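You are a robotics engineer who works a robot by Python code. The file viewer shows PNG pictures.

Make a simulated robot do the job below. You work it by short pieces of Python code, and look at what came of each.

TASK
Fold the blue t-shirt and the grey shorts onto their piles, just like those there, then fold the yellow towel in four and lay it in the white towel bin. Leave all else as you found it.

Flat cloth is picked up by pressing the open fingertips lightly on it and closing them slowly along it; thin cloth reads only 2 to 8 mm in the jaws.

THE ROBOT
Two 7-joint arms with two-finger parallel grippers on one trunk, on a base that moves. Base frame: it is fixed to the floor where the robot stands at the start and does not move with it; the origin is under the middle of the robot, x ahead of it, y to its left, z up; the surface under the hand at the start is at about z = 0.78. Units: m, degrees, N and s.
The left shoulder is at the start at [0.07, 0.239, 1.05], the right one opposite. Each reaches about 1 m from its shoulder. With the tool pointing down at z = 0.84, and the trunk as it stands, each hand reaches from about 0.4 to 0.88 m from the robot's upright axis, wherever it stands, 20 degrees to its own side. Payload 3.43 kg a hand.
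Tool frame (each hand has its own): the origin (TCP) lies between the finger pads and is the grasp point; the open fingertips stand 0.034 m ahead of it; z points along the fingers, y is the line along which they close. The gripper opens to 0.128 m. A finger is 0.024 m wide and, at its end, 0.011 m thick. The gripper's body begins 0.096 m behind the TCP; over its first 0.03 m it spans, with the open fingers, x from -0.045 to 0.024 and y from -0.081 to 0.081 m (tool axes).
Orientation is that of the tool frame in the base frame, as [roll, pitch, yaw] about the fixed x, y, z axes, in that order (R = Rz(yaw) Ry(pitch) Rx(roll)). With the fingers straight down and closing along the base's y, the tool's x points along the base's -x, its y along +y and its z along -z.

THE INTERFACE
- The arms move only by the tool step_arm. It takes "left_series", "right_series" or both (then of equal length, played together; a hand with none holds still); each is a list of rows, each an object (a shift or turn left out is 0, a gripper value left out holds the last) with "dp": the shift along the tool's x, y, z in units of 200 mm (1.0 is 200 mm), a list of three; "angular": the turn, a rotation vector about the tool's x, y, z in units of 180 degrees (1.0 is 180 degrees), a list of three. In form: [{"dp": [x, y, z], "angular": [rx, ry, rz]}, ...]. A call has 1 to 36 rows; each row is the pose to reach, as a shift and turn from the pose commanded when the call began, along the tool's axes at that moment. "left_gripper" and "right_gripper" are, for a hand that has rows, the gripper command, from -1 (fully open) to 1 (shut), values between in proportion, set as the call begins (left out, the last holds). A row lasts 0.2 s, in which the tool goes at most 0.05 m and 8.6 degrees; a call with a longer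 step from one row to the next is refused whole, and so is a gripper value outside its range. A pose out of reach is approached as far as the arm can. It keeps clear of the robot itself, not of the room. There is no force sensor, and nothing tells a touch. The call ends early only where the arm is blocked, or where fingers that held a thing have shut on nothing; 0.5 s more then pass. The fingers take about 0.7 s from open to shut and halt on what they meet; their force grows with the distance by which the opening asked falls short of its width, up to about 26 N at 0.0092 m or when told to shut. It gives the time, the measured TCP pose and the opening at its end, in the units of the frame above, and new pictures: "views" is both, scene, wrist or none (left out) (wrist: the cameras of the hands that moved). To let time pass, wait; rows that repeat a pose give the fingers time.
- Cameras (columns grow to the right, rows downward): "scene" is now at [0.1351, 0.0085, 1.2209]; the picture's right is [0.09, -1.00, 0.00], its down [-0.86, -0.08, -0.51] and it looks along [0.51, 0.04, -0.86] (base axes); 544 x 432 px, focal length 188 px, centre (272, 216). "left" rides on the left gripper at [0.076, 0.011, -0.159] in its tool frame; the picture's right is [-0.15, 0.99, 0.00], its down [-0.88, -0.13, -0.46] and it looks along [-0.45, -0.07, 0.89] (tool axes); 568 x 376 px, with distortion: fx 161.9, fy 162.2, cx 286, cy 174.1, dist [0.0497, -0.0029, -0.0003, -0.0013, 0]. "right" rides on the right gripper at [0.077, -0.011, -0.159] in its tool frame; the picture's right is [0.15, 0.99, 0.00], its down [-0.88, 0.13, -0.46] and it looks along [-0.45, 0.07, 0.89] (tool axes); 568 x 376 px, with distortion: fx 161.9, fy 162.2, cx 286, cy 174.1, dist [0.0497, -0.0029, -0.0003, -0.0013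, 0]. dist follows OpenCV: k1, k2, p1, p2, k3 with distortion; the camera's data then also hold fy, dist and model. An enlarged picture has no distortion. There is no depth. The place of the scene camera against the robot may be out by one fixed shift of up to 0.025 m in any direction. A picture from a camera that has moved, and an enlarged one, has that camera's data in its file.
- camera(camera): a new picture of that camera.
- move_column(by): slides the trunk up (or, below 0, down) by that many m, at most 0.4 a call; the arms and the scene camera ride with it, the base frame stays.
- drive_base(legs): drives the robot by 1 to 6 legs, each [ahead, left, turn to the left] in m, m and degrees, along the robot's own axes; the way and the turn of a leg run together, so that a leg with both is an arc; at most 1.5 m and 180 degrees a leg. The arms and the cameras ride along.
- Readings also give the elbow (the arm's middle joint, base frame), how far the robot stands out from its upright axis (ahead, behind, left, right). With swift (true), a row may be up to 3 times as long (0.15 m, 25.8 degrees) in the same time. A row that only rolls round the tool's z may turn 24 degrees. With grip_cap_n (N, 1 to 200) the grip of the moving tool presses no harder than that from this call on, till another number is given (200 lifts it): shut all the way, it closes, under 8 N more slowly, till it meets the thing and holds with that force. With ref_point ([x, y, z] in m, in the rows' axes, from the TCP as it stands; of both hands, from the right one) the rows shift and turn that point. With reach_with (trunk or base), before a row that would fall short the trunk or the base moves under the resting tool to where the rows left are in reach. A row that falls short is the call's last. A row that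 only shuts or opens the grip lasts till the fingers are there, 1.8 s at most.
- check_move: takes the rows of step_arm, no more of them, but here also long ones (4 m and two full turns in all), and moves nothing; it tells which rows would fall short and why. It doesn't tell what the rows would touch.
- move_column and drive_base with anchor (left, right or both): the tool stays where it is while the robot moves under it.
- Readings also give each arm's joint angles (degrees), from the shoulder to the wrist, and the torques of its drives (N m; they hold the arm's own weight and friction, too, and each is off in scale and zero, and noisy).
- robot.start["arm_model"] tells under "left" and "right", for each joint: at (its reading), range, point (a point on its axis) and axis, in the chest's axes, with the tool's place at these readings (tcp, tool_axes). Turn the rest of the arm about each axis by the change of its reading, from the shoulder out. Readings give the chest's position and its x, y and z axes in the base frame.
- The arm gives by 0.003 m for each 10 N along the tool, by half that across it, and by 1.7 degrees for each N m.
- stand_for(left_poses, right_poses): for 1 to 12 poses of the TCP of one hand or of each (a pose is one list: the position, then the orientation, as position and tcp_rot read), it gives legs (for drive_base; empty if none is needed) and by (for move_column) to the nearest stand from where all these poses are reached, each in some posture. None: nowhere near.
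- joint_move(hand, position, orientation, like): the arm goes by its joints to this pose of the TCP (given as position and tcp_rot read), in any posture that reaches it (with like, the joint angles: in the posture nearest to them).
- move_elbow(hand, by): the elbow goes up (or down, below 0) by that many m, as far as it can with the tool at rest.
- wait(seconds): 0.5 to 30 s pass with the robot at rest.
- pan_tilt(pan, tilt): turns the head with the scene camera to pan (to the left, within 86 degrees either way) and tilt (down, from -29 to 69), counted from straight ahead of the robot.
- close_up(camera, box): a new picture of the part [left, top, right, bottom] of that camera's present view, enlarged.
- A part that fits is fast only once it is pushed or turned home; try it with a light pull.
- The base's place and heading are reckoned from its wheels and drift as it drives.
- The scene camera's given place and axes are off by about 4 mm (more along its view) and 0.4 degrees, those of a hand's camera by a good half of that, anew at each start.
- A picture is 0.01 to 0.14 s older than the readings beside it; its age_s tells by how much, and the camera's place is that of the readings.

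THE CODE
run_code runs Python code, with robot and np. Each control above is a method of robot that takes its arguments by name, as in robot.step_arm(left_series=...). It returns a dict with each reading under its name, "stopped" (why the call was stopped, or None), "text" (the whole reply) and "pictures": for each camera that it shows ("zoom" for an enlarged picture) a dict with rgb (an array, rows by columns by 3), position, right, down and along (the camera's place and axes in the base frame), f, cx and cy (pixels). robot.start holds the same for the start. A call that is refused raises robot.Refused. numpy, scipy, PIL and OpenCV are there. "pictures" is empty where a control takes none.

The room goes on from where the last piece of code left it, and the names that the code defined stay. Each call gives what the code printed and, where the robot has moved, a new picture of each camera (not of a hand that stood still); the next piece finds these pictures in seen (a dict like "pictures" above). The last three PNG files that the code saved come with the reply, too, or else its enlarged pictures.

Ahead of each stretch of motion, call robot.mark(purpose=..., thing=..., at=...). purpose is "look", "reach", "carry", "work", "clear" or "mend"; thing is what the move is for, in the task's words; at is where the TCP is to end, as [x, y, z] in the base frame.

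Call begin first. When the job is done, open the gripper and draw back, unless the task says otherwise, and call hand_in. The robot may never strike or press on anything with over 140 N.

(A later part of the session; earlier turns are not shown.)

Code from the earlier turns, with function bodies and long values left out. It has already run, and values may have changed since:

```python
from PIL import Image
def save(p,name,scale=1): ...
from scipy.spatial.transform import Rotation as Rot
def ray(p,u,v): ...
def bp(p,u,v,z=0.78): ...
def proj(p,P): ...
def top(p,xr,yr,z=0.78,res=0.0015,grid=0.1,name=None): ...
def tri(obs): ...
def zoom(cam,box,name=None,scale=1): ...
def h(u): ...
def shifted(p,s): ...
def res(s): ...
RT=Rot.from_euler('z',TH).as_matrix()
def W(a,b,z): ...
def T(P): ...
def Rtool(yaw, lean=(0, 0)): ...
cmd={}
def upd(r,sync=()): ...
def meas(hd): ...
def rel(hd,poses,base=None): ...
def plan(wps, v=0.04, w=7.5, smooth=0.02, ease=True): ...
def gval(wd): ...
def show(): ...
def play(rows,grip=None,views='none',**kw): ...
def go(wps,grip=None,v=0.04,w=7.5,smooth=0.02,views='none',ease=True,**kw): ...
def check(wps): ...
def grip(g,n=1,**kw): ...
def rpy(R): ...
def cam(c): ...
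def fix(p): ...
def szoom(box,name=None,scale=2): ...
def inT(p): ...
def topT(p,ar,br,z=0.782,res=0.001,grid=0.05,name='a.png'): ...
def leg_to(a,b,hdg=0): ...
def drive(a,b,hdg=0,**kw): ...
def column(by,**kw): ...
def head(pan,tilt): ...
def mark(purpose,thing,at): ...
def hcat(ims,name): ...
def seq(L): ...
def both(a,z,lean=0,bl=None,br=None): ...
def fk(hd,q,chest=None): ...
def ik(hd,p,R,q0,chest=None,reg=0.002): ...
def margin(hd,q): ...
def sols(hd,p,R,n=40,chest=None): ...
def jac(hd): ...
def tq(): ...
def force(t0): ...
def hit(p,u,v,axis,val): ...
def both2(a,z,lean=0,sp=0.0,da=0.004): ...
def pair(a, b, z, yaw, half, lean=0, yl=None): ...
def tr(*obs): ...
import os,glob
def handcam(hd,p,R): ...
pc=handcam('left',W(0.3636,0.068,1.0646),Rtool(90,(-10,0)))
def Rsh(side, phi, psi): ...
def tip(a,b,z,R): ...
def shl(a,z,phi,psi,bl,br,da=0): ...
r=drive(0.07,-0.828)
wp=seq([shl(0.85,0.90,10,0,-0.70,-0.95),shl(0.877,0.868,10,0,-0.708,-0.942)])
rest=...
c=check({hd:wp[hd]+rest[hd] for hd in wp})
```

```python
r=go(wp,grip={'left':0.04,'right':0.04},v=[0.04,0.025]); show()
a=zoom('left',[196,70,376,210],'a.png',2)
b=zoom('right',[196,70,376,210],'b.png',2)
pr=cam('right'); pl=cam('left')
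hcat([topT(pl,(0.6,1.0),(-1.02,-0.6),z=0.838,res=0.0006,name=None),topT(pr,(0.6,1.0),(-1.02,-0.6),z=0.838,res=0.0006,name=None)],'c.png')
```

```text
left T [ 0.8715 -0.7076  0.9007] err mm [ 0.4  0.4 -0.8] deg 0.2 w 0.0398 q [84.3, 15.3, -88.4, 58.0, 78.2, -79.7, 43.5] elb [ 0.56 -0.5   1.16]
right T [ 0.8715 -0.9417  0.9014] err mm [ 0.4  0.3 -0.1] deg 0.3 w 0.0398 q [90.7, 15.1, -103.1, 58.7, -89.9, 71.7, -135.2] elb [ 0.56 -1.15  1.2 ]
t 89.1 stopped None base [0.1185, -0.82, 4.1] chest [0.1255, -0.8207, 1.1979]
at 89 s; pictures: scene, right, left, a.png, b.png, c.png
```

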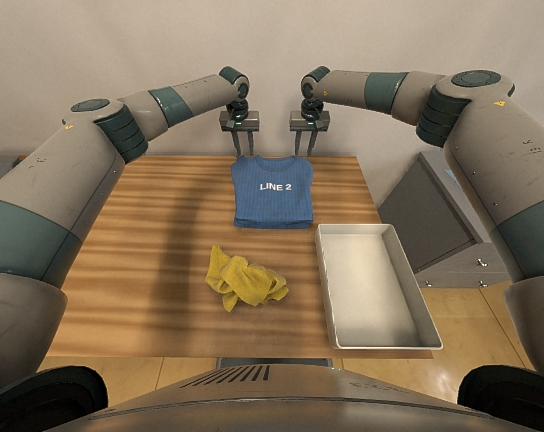

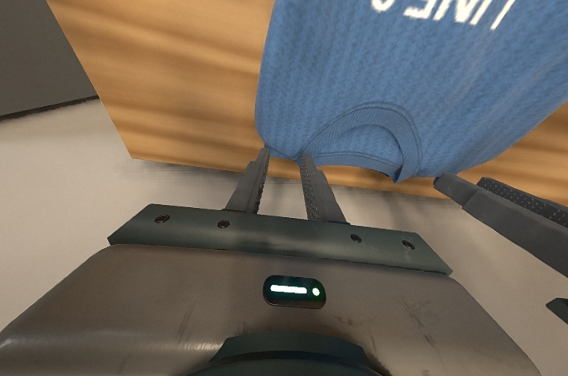

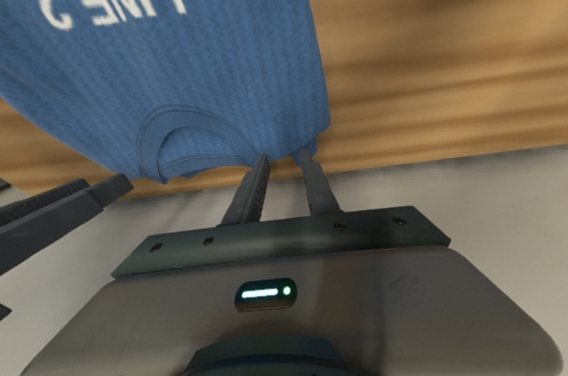

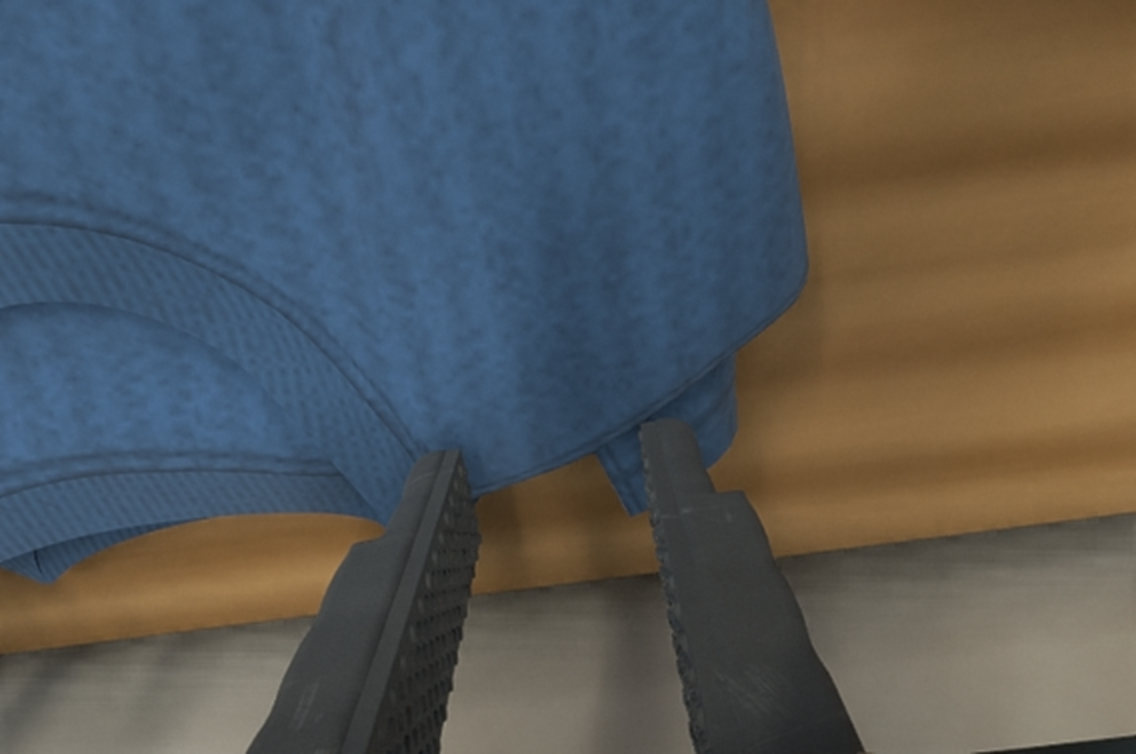

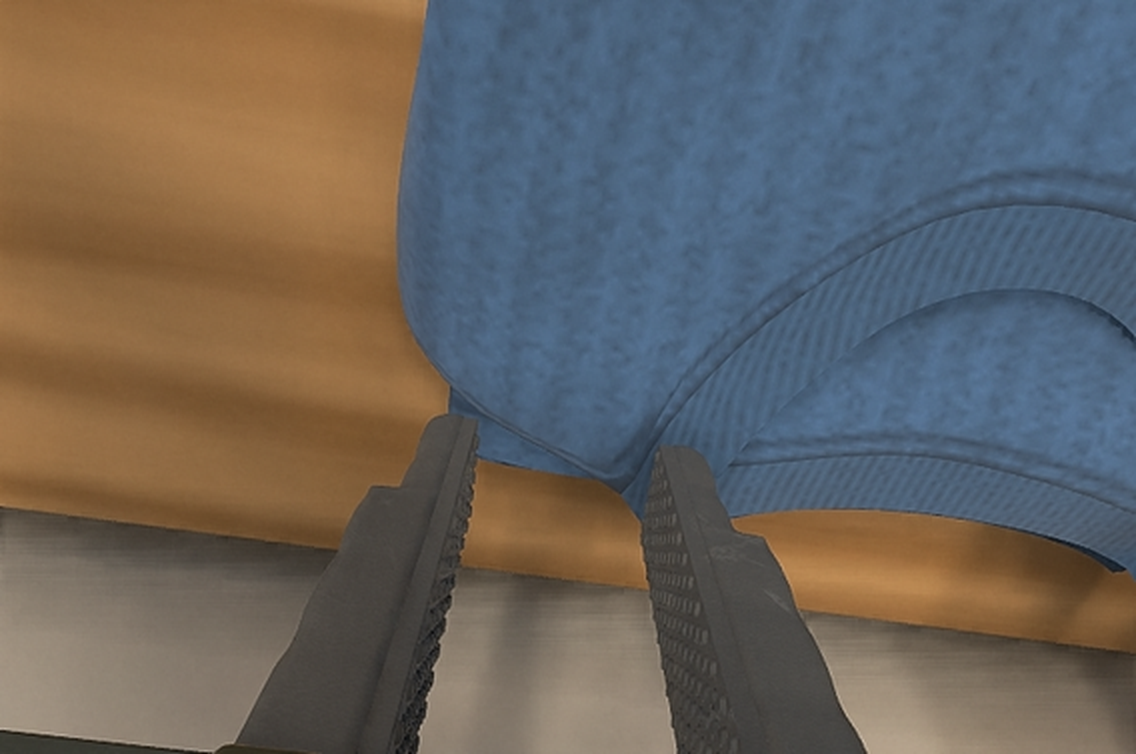

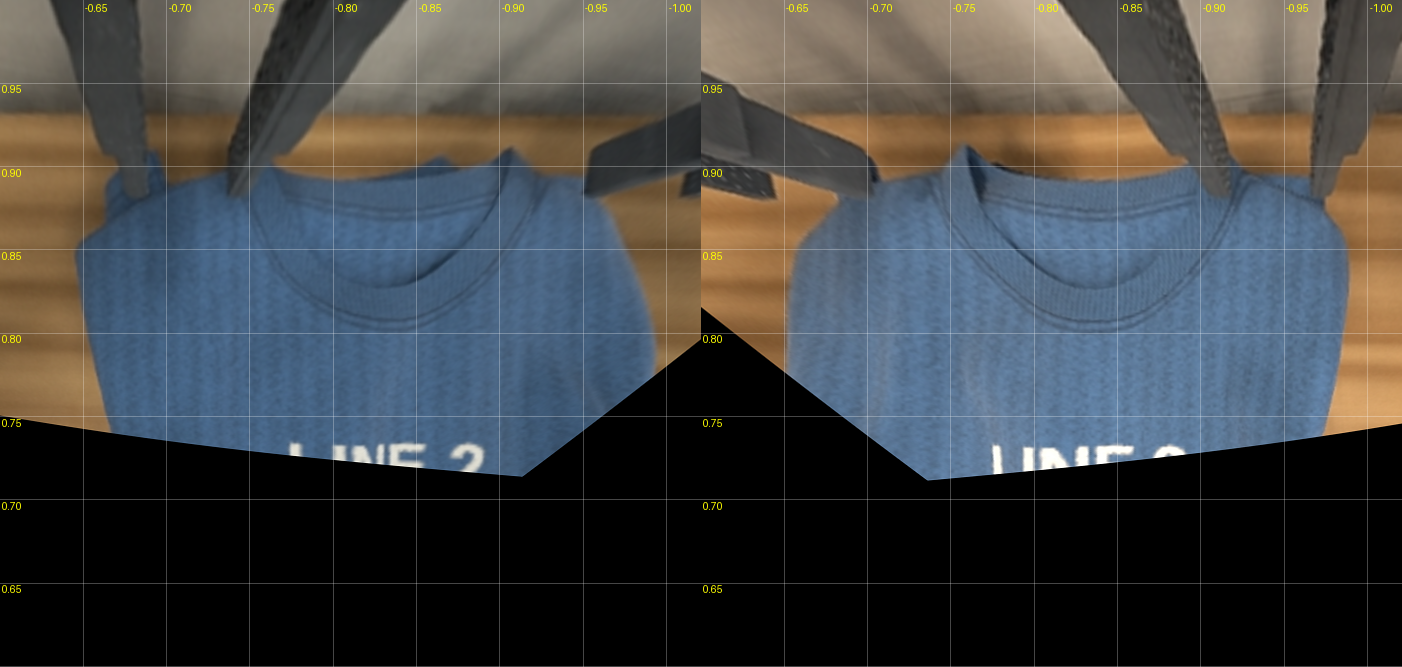

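```python
t0=tq()
mark('mend','blue t-shirt',W(0.86,-0.712,0.86))
r=go(seq([shl(0.866,0.845,10,0,-0.711,-0.946),shl(0.866,0.826,10,0,-0.711,-0.946)]),v=[0.015,0.008],smooth=0,ease=False); show(); force(t0)
a=zoom('left',[196,70,376,210]); b=zoom('right',[196,70,376,210])
hcat([Image.fromarray(a['rgb']),Image.fromarray(b['rgb'])],'a.png')
```

```text
left T [ 0.8608 -0.7111  0.8611] err mm [ 0.7 -0.1  1.6] deg 0.2 w 0.0396 q [81.0, 15.7, -88.8, 59.9, 75.6, -77.2, 45.4] elb [ 0.55 -0.5   1.13]
right T [ 0.8607 -0.9465  0.8612] err mm [ 0.6 -0.5  1.7] deg 0.5 w 0.0396 q [87.9, 16.3, -104.1, 61.1, -92.2, 68.5, -133.1] elb [ 0.56 -1.15  1.18]
t 90.7 stopped None base [0.1186, -0.82, 4.1] chest [0.1247, -0.821, 1.198]
left F~ [ 2.8 -0.8  3.7] [-3.56  0.49 -1.7   0.56  0.29 -0.43  0.11]
right F~ [-0.2 -1.7  6.6] [-4.78 -1.39 -1.35  0.44  0.37  0.35 -0.06]
at 91 s; pictures: scene, right, left, a.png
```

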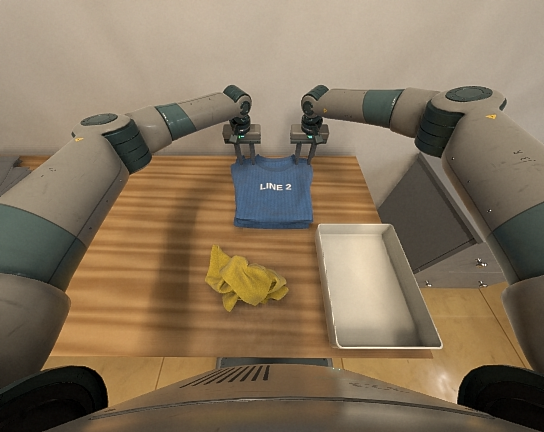

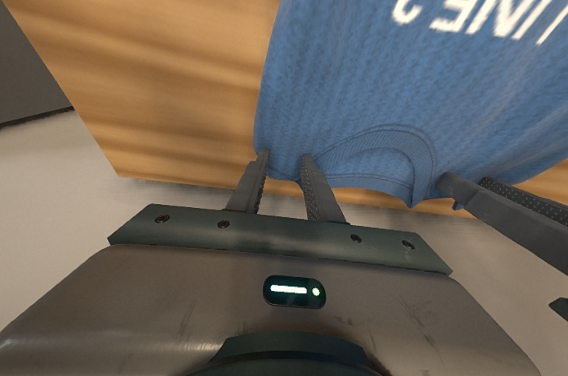

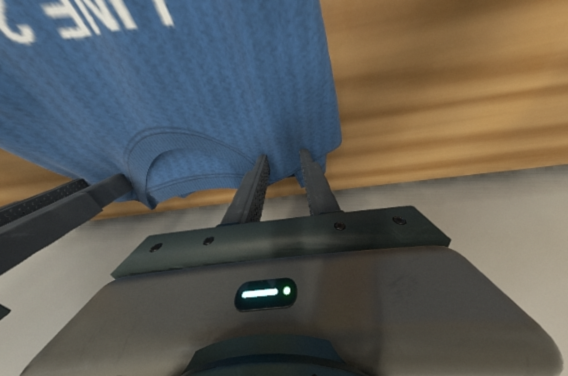

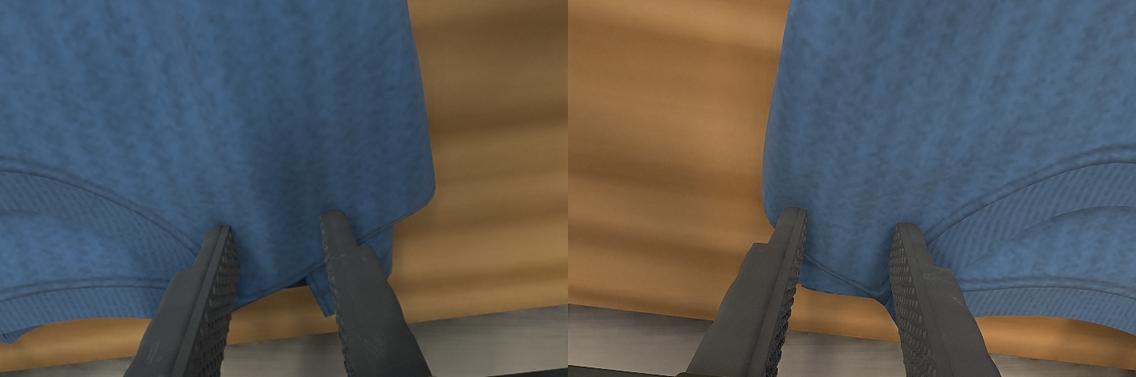

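```python
rows=plan(seq([shl(0.866,0.8265,10,0,-0.728,-0.929)]),v=0.006,ease=False)
rows={hd:rows[hd]+[rows[hd][-1]]*2 for hd in rows}
r=play(rows,grip={'left':0,'right':0},grip_cap_n=7.5); show()
```

```text
left T [ 0.8609 -0.7272  0.8608] err mm [0.8 0.8 0.8] deg 0.3 w 0.0214 q [80.9, 13.7, -88.7, 58.4, 75.2, -77.7, 45.9] elb [ 0.55 -0.52  1.13]
right T [ 0.861  -0.9288  0.8618] err mm [0.9 0.2 1.8] deg 0.2 w 0.0201 q [87.8, 13.9, -104.1, 59.0, -92.0, 69.5, -132.8] elb [ 0.56 -1.14  1.17]
t 92.4 stopped None base [0.1185, -0.8199, 4.1] chest [0.1244, -0.8207, 1.1979]
at 93 s; pictures: scene, right, left
```

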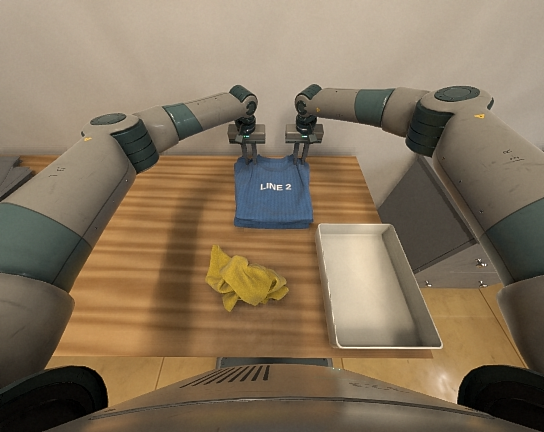

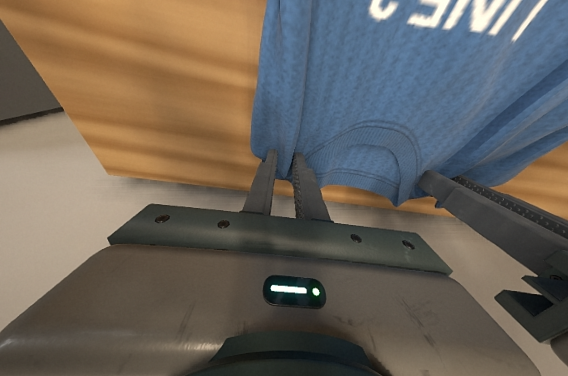

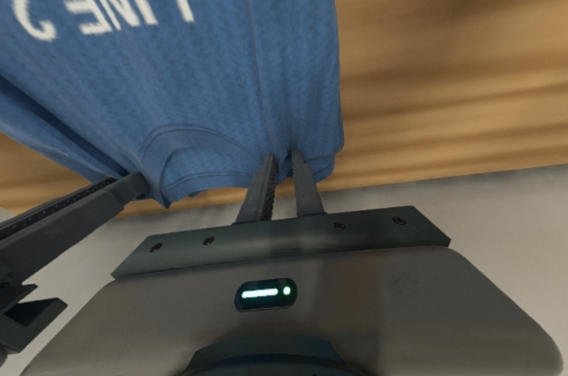

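```python
r=upd(robot.camera(camera='scene')); show()
a=zoom('left',[196,70,376,210],'a.png',2); b=zoom('right',[196,70,376,210],'b.png',2)
```

```text
left T [ 0.8609 -0.7272  0.8608] err mm [0.8 0.8 0.8] deg 0.3 w 0.0214 q [80.9, 13.7, -88.7, 58.4, 75.2, -77.7, 45.9] elb [ 0.55 -0.52  1.13]
right T [ 0.861  -0.9288  0.8618] err mm [0.9 0.2 1.8] deg 0.2 w 0.0201 q [87.8, 13.9, -104.1, 59.0, -92.0, 69.5, -132.8] elb [ 0.56 -1.14  1.17]
t 92.4 stopped None base [0.1185, -0.8199, 4.1] chest [0.1244, -0.8207, 1.1979]
at 94 s; pictures: a.png, b.png
```

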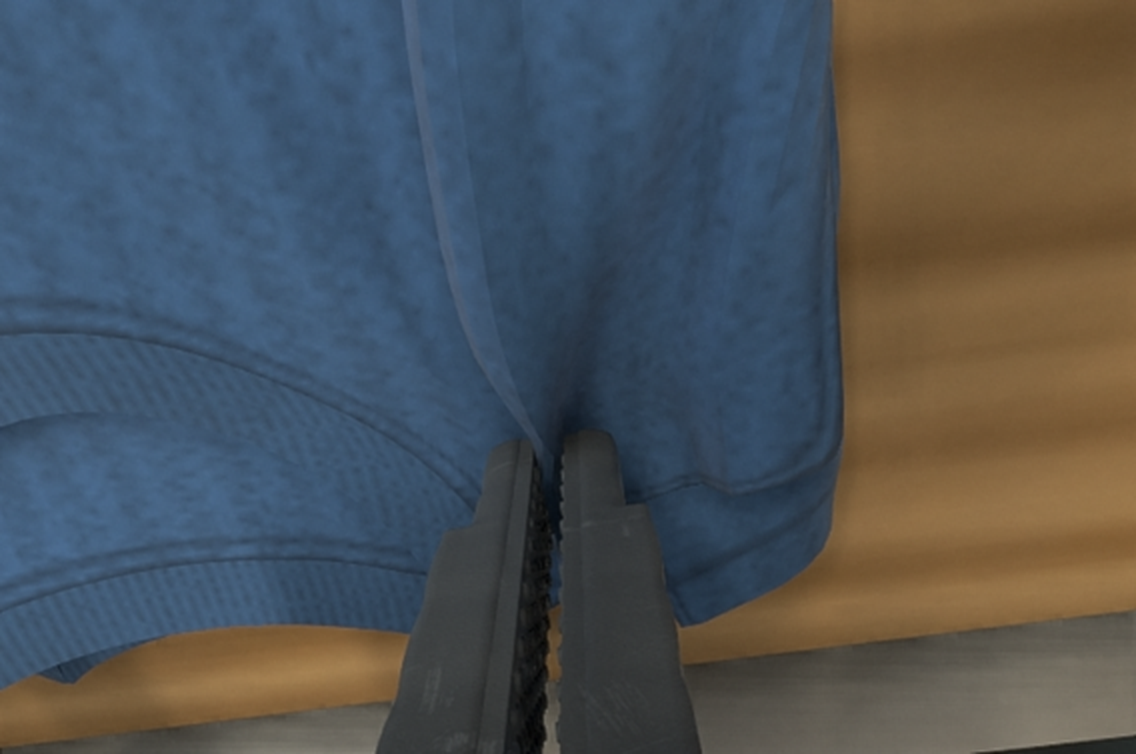

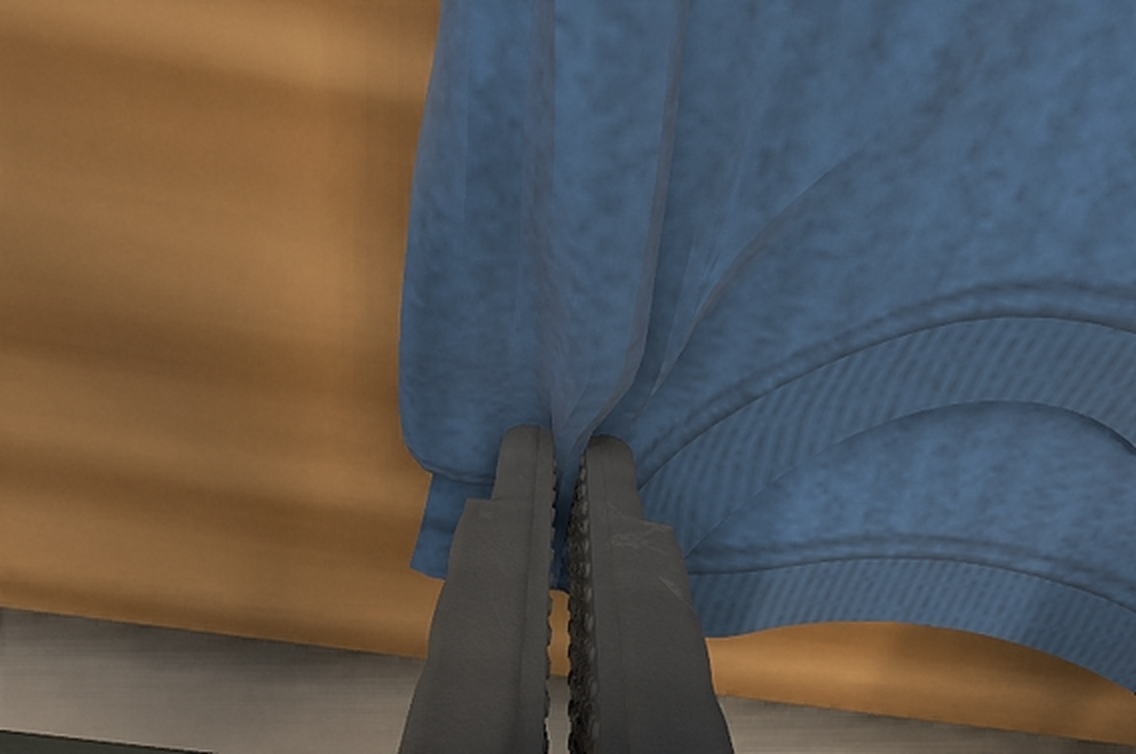

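```python
mark('mend','blue t-shirt',W(0.83,-0.728,0.90))
r=go(seq([shl(0.864,0.836,10,0,-0.728,-0.929),shl(0.835,0.872,16,8,-0.727,-0.930)]),grip={'left':0,'right':0},v=[0.005,0.015],ease=False,smooth=0.005,grip_cap_n=200); show()
a=zoom('left',[176,50,396,220],'a.png',2); b=zoom('right',[176,50,396,220],'b.png',2)
s=szoom([215,110,335,240],'c.png')
```

```text
left T [ 0.827  -0.7227  0.9039] err mm [ 1.2 -0.4 -0.5] deg 0.3 w 0.0043 q [81.8, 24.7, -86.2, 79.3, 74.0, -73.2, 54.5] elb [ 0.53 -0.44  1.14]
right T [ 0.8267 -0.9348  0.9041] err mm [ 0.9 -0.1 -0.3] deg 0.3 w 0.0044 q [91.7, 25.2, -103.4, 80.3, -95.8, 61.8, -123.0] elb [ 0.54 -1.22  1.2 ]
t 96.0 stopped None base [0.1185, -0.82, 4.1] chest [0.1254, -0.821, 1.1975]
at 97 s; pictures: scene, right, left, a.png, b.png, c.png
```

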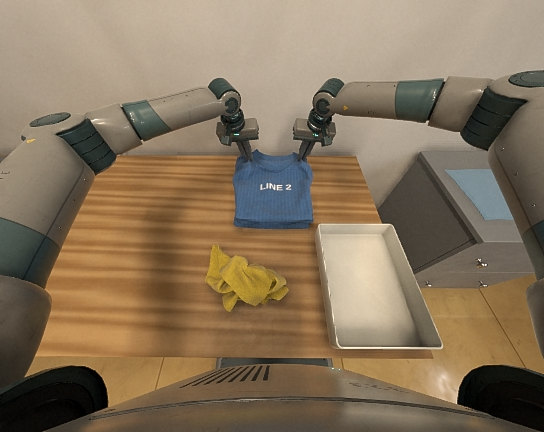

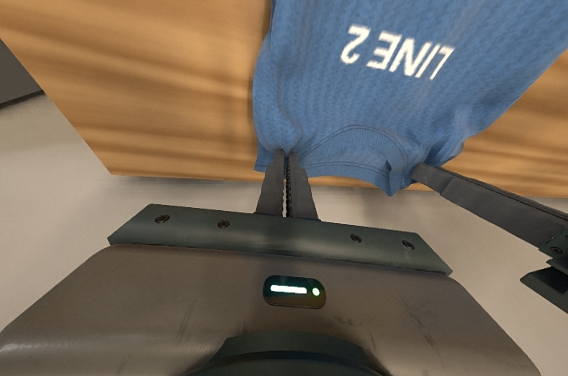

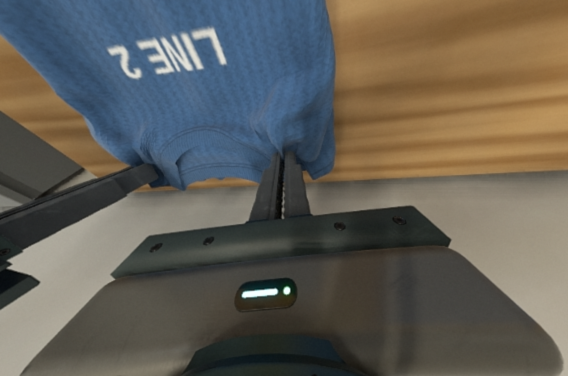

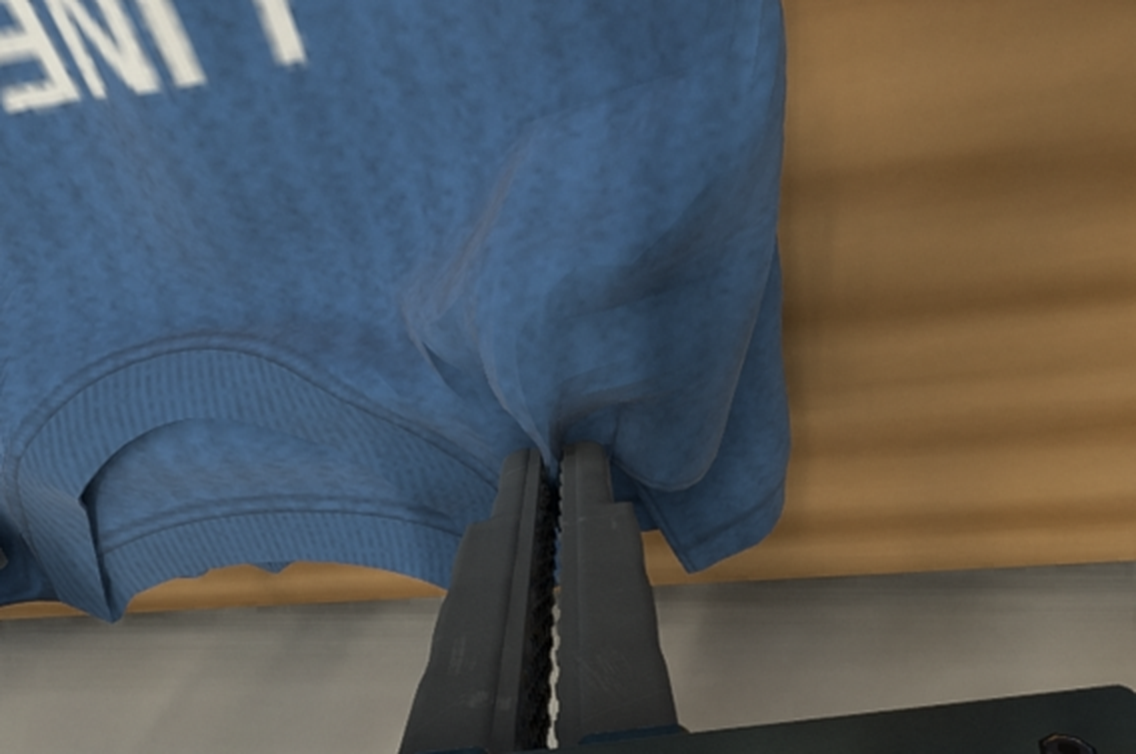

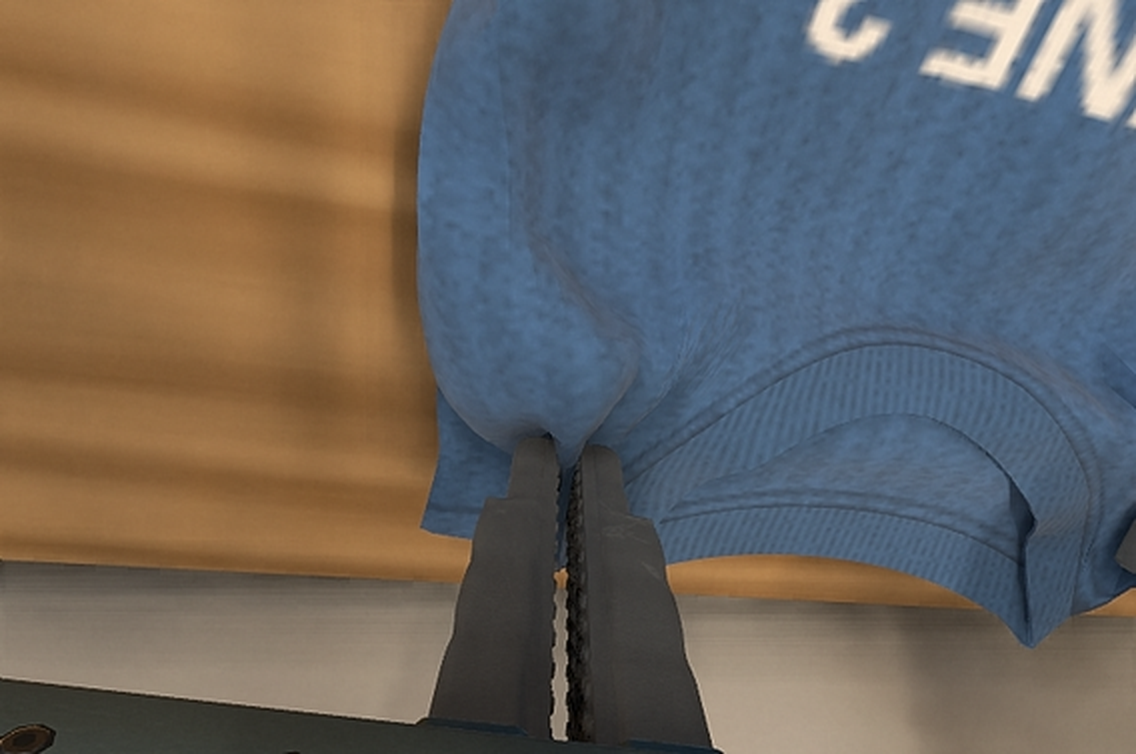

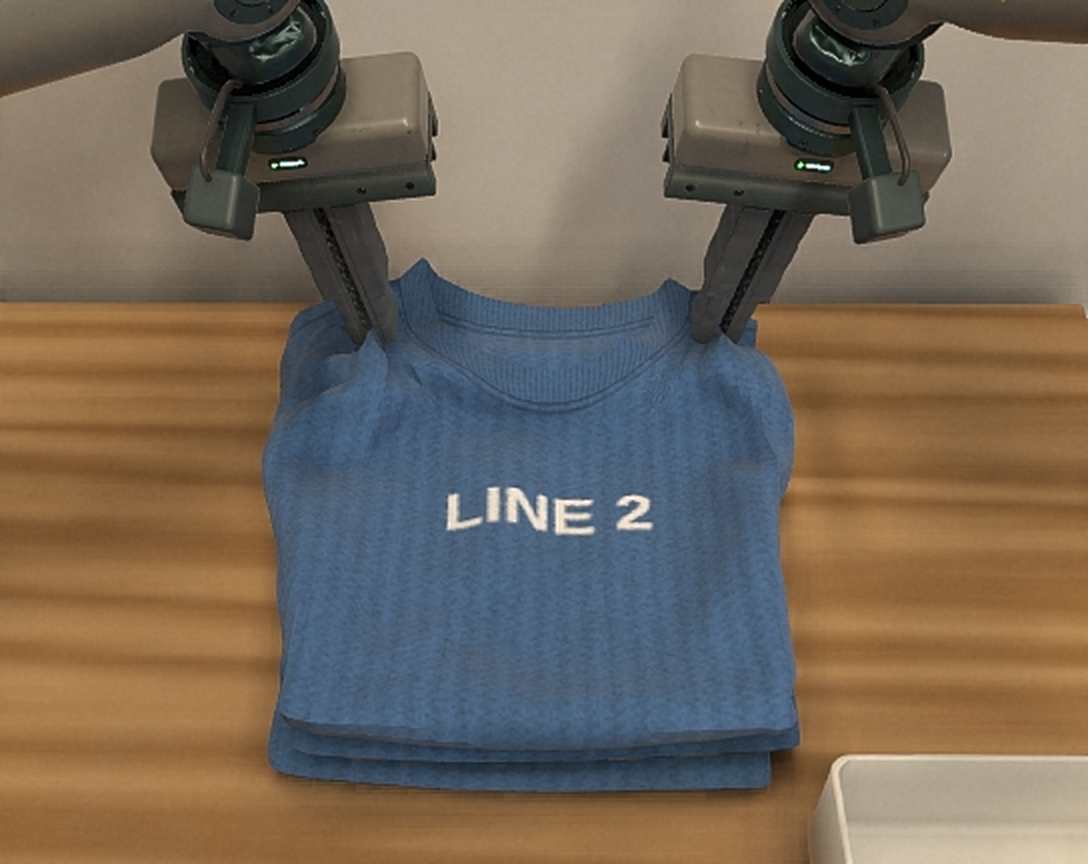

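```python
up=seq([shl(0.75,0.972,38,35,-0.726,-0.931),shl(0.612,1.108,62,68,-0.725,-0.932)])
c=check(up); print(c)
mark('mend','blue t-shirt',W(0.60,-0.70,1.115))
if c.startswith('every'):
    r=go(up,v=0.028,w=6); show()
    s=szoom([190,80,360,250],'a.png')
    save(cam('left'),'b.png',2); save(cam('right'),'c.png',2)
```

```text
every row is in reach
left T [ 0.602  -0.6927  1.1134] err mm [ 1.3  0.7 -0.6] deg 0.4 w 0.0041 q [61.6, 66.2, -62.8, 127.9, 116.5, -21.1, -8.5] elb [ 0.32 -0.21  1.12]
right T [ 0.6018 -0.9634  1.1137] err mm [ 1.   0.2 -0.3] deg 0.2 w 0.0043 q [120.9, 62.4, -136.8, 128.1, -128.7, -16.1, -118.5] elb [ 0.34 -1.43  1.29]
t 102.3 stopped None base [0.1186, -0.82, 4.1] chest [0.1231, -0.8208, 1.1983]
at 104 s; pictures: scene, right, left, a.png, b.png, c.png
```

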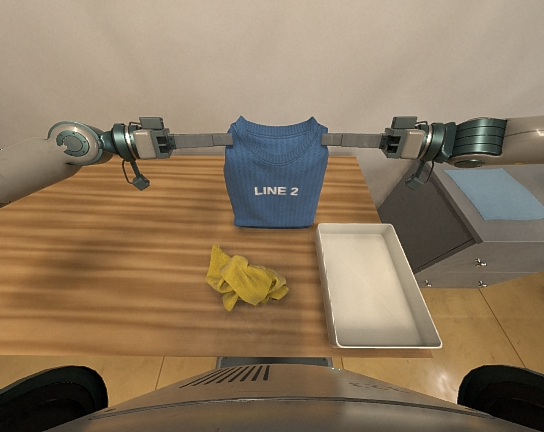

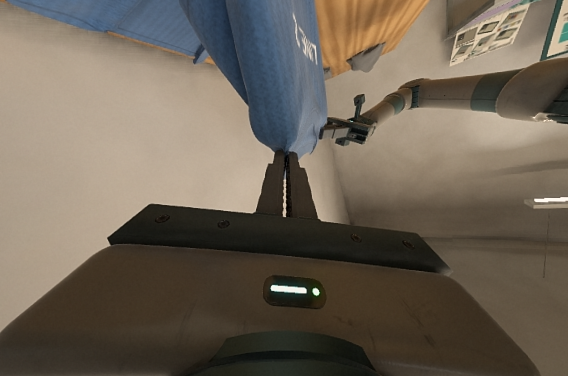

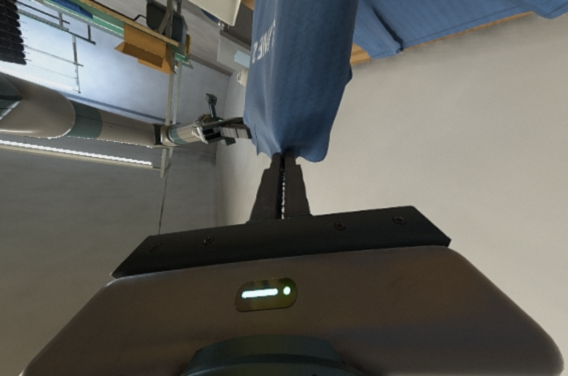

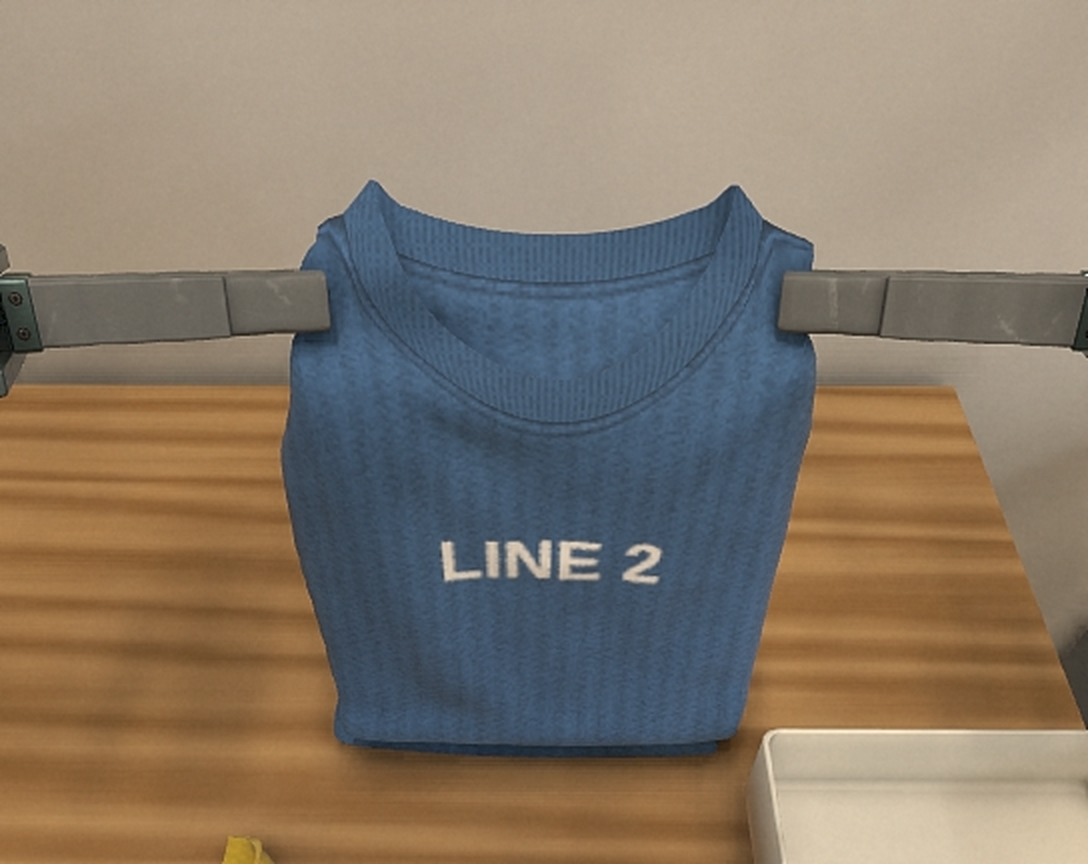

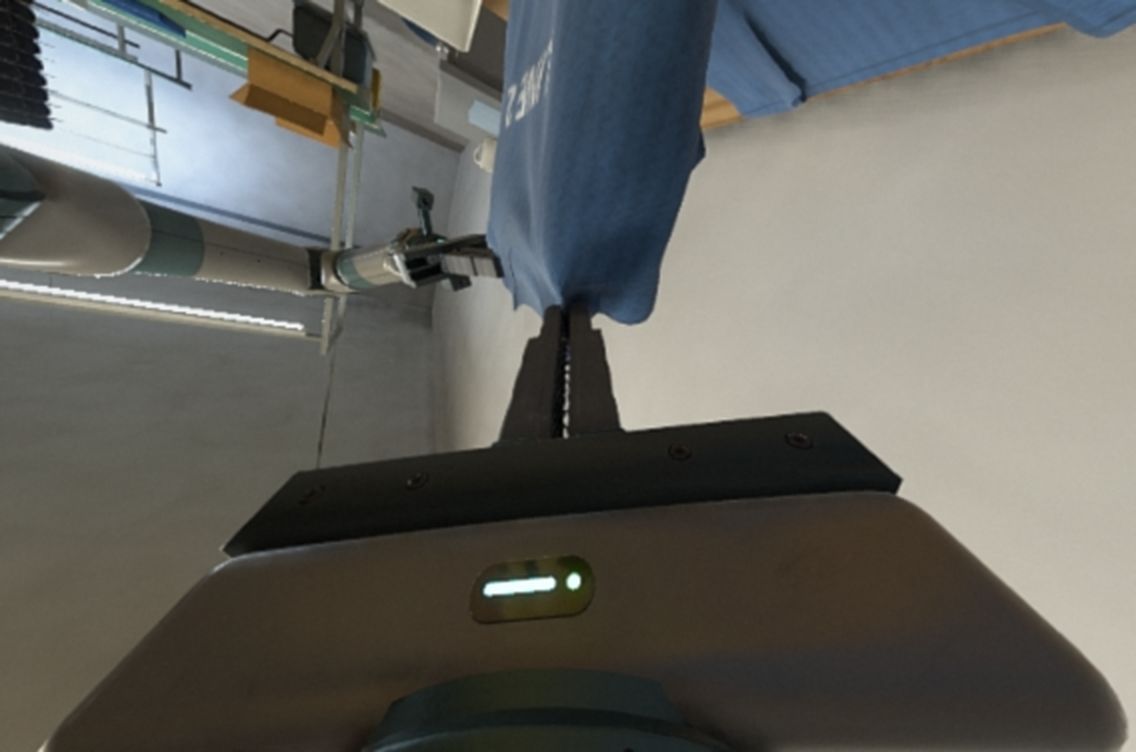

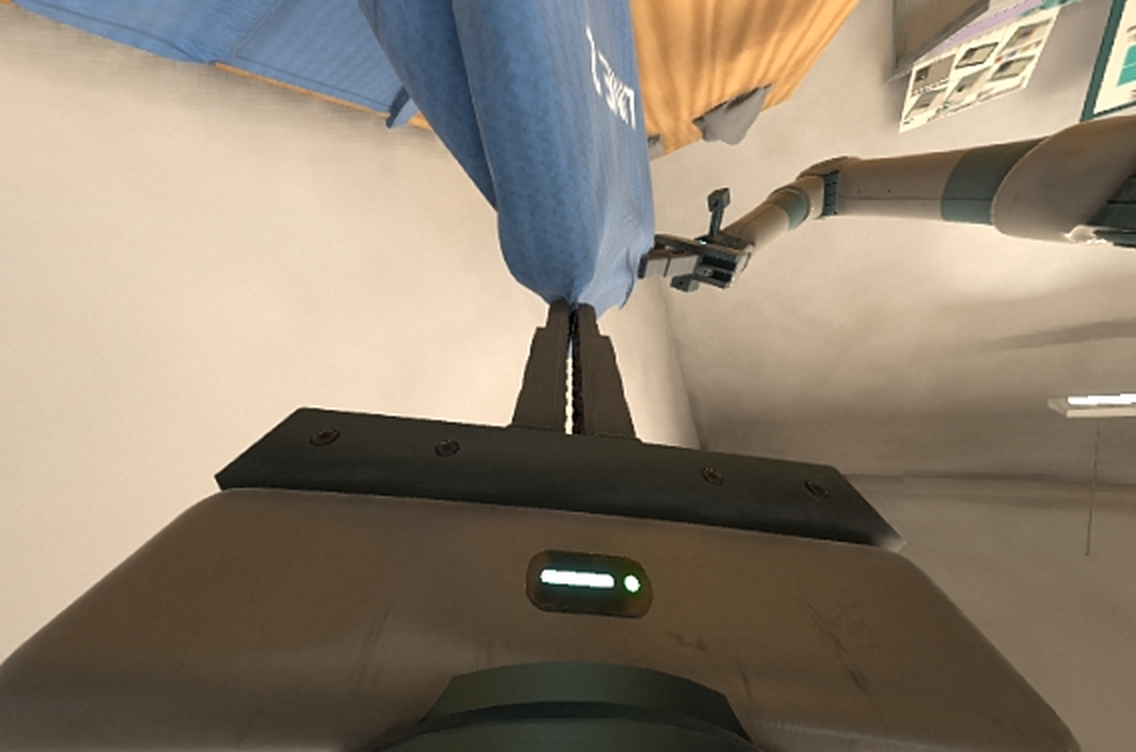

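```python
dn=seq([shl(0.66,1.078,55,72,-0.723,-0.930),shl(0.77,0.955,38,70,-0.721,-0.928),shl(0.842,0.875,22,62,-0.720,-0.927),shl(0.868,0.850,16,56,-0.720,-0.927)])
c=check(dn); print(c)
mark('mend','blue t-shirt',W(0.863,-0.69,0.868))
if c.startswith('every'):
    r=go(dn,v=0.024,w=6,smooth=0.01); show()
    s=szoom([215,135,335,240],'a.png')
    topT(s,(0.5,1.0),(-1.05,-0.6),z=0.84,res=0.0006,name='b.png')
```

```text
every row is in reach
left T [ 0.8632 -0.692   0.8677] err mm [ 0.4 -0.1 -0.6] deg 0.1 w 0.0039 q [67.2, 28.3, -72.8, 50.5, 127.8, -59.6, -9.2] elb [ 0.5  -0.41  1.06]
right T [ 0.8633 -0.9551  0.8677] err mm [ 0.6  0.1 -0.6] deg 0.1 w 0.0043 q [92.6, 19.9, -147.7, 51.5, -149.0, -52.6, -46.3] elb [ 0.55 -1.19  1.19]
t 108.1 stopped None base [0.1185, -0.82, 4.1] chest [0.1253, -0.8208, 1.1999]
at 108 s; pictures: scene, right, left, a.png, b.png
```

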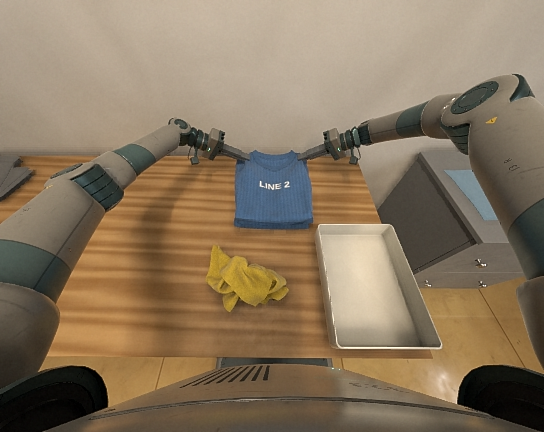

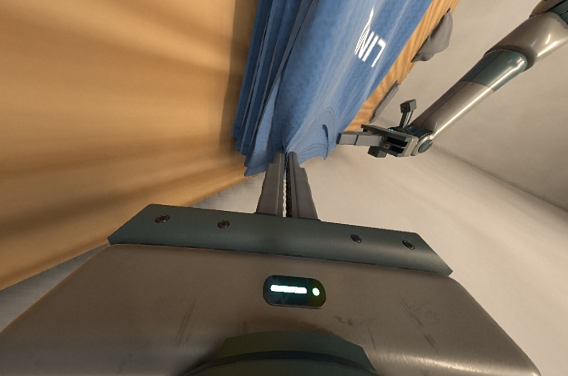

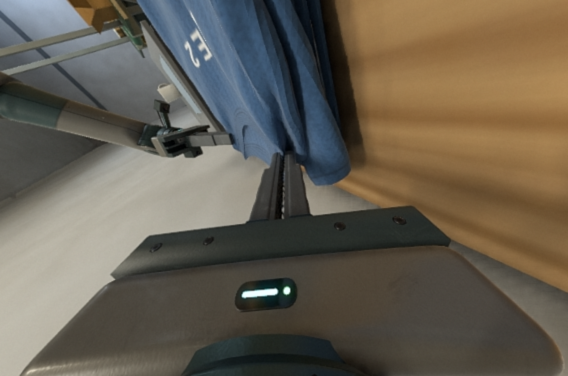

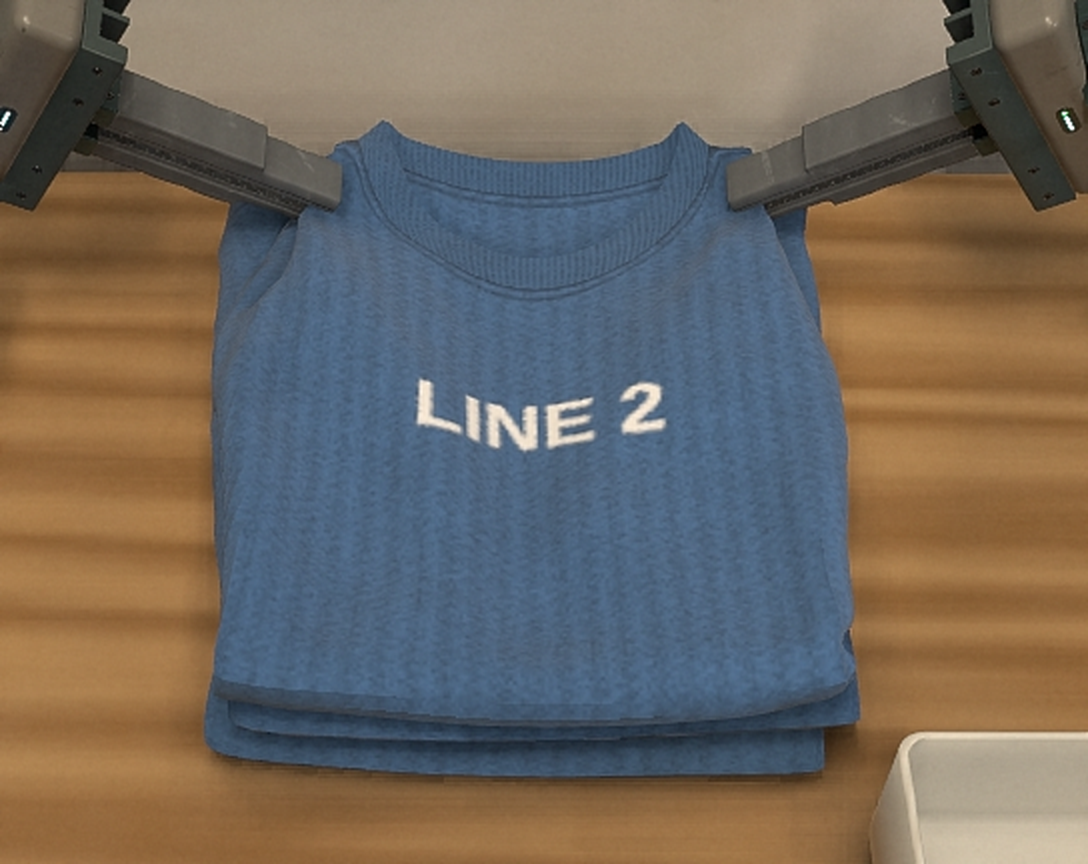

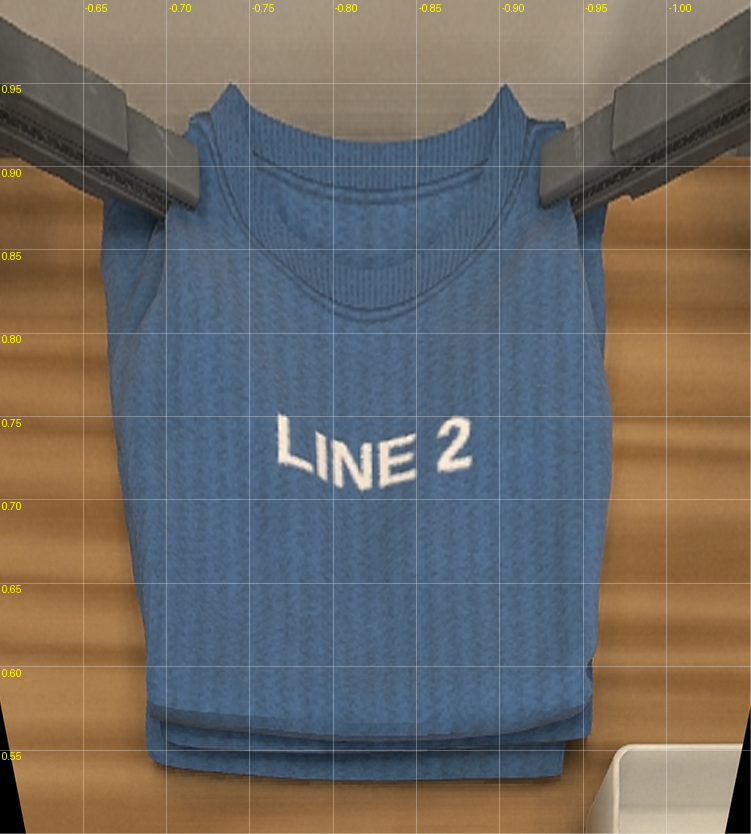

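```python
def back(hd,d,up=0):
    p,R=cmd[hd]; return (p-d*R[:,2]+np.array([0,0,up]),R)
mark('clear','blue t-shirt',W(0.80,-0.60,0.98))
wp={hd:[back(hd,0.002,0.002),back(hd,0.012,0.003),back(hd,0.06,0.006)] for hd in ('left','right')}
end=shl(0.78,0.96,10,15,-0.62,-1.03)
for hd in wp: wp[hd].append(end[hd])
print(check(wp))
r=go(wp,grip={'left':0.026,'right':0.026},v=[0.003,0.012,0.025,0.04],ease=False,smooth=0.005); show()
s=szoom([215,135,335,240],'a.png')
topT(s,(0.5,1.0),(-1.05,-0.6),z=0.84,res=0.0006,name='b.png')
pl=cam('left'); pr=cam('right')
hcat([topT(pl,(0.5,1.0),(-1.02,-0.6),z=0.838,res=0.0007,name=None),topT(pr,(0.5,1.0),(-1.02,-0.6),z=0.838,res=0.0007,name=None)],'c.png')
```

```text
right hand would fall short: row 4 (row 4: joint 3, 5 at its end (1 is at the shoulder); short by 0.098 m and 34.0 degrees; another posture of the arm reaches the last pose; with reach_with the robot looks for a place from which the rows are in reach)
left T [ 0.8299 -0.6322  0.932 ] err mm [ 55.6 -21.  -60.3] deg 28.7 w 0.0258 q [77.4, 40.4, -81.9, 70.4, 118.2, -57.7, 11.2] elb [ 0.47 -0.33  1.13]
right T [ 0.8401 -1.0103  0.9211] err mm [ 65.8  28.5 -71.2] deg 34.1 w 0.0262 q [103.8, 27.8, -147.9, 65.7, -162.2, -45.7, -37.4] elb [ 0.52 -1.25  1.26]
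t 110.5 stopped None base [0.1186, -0.82, 4.1] chest [0.1255, -0.8205, 1.1987]
at 110 s; pictures: scene, right, left, a.png, b.png, c.png
```

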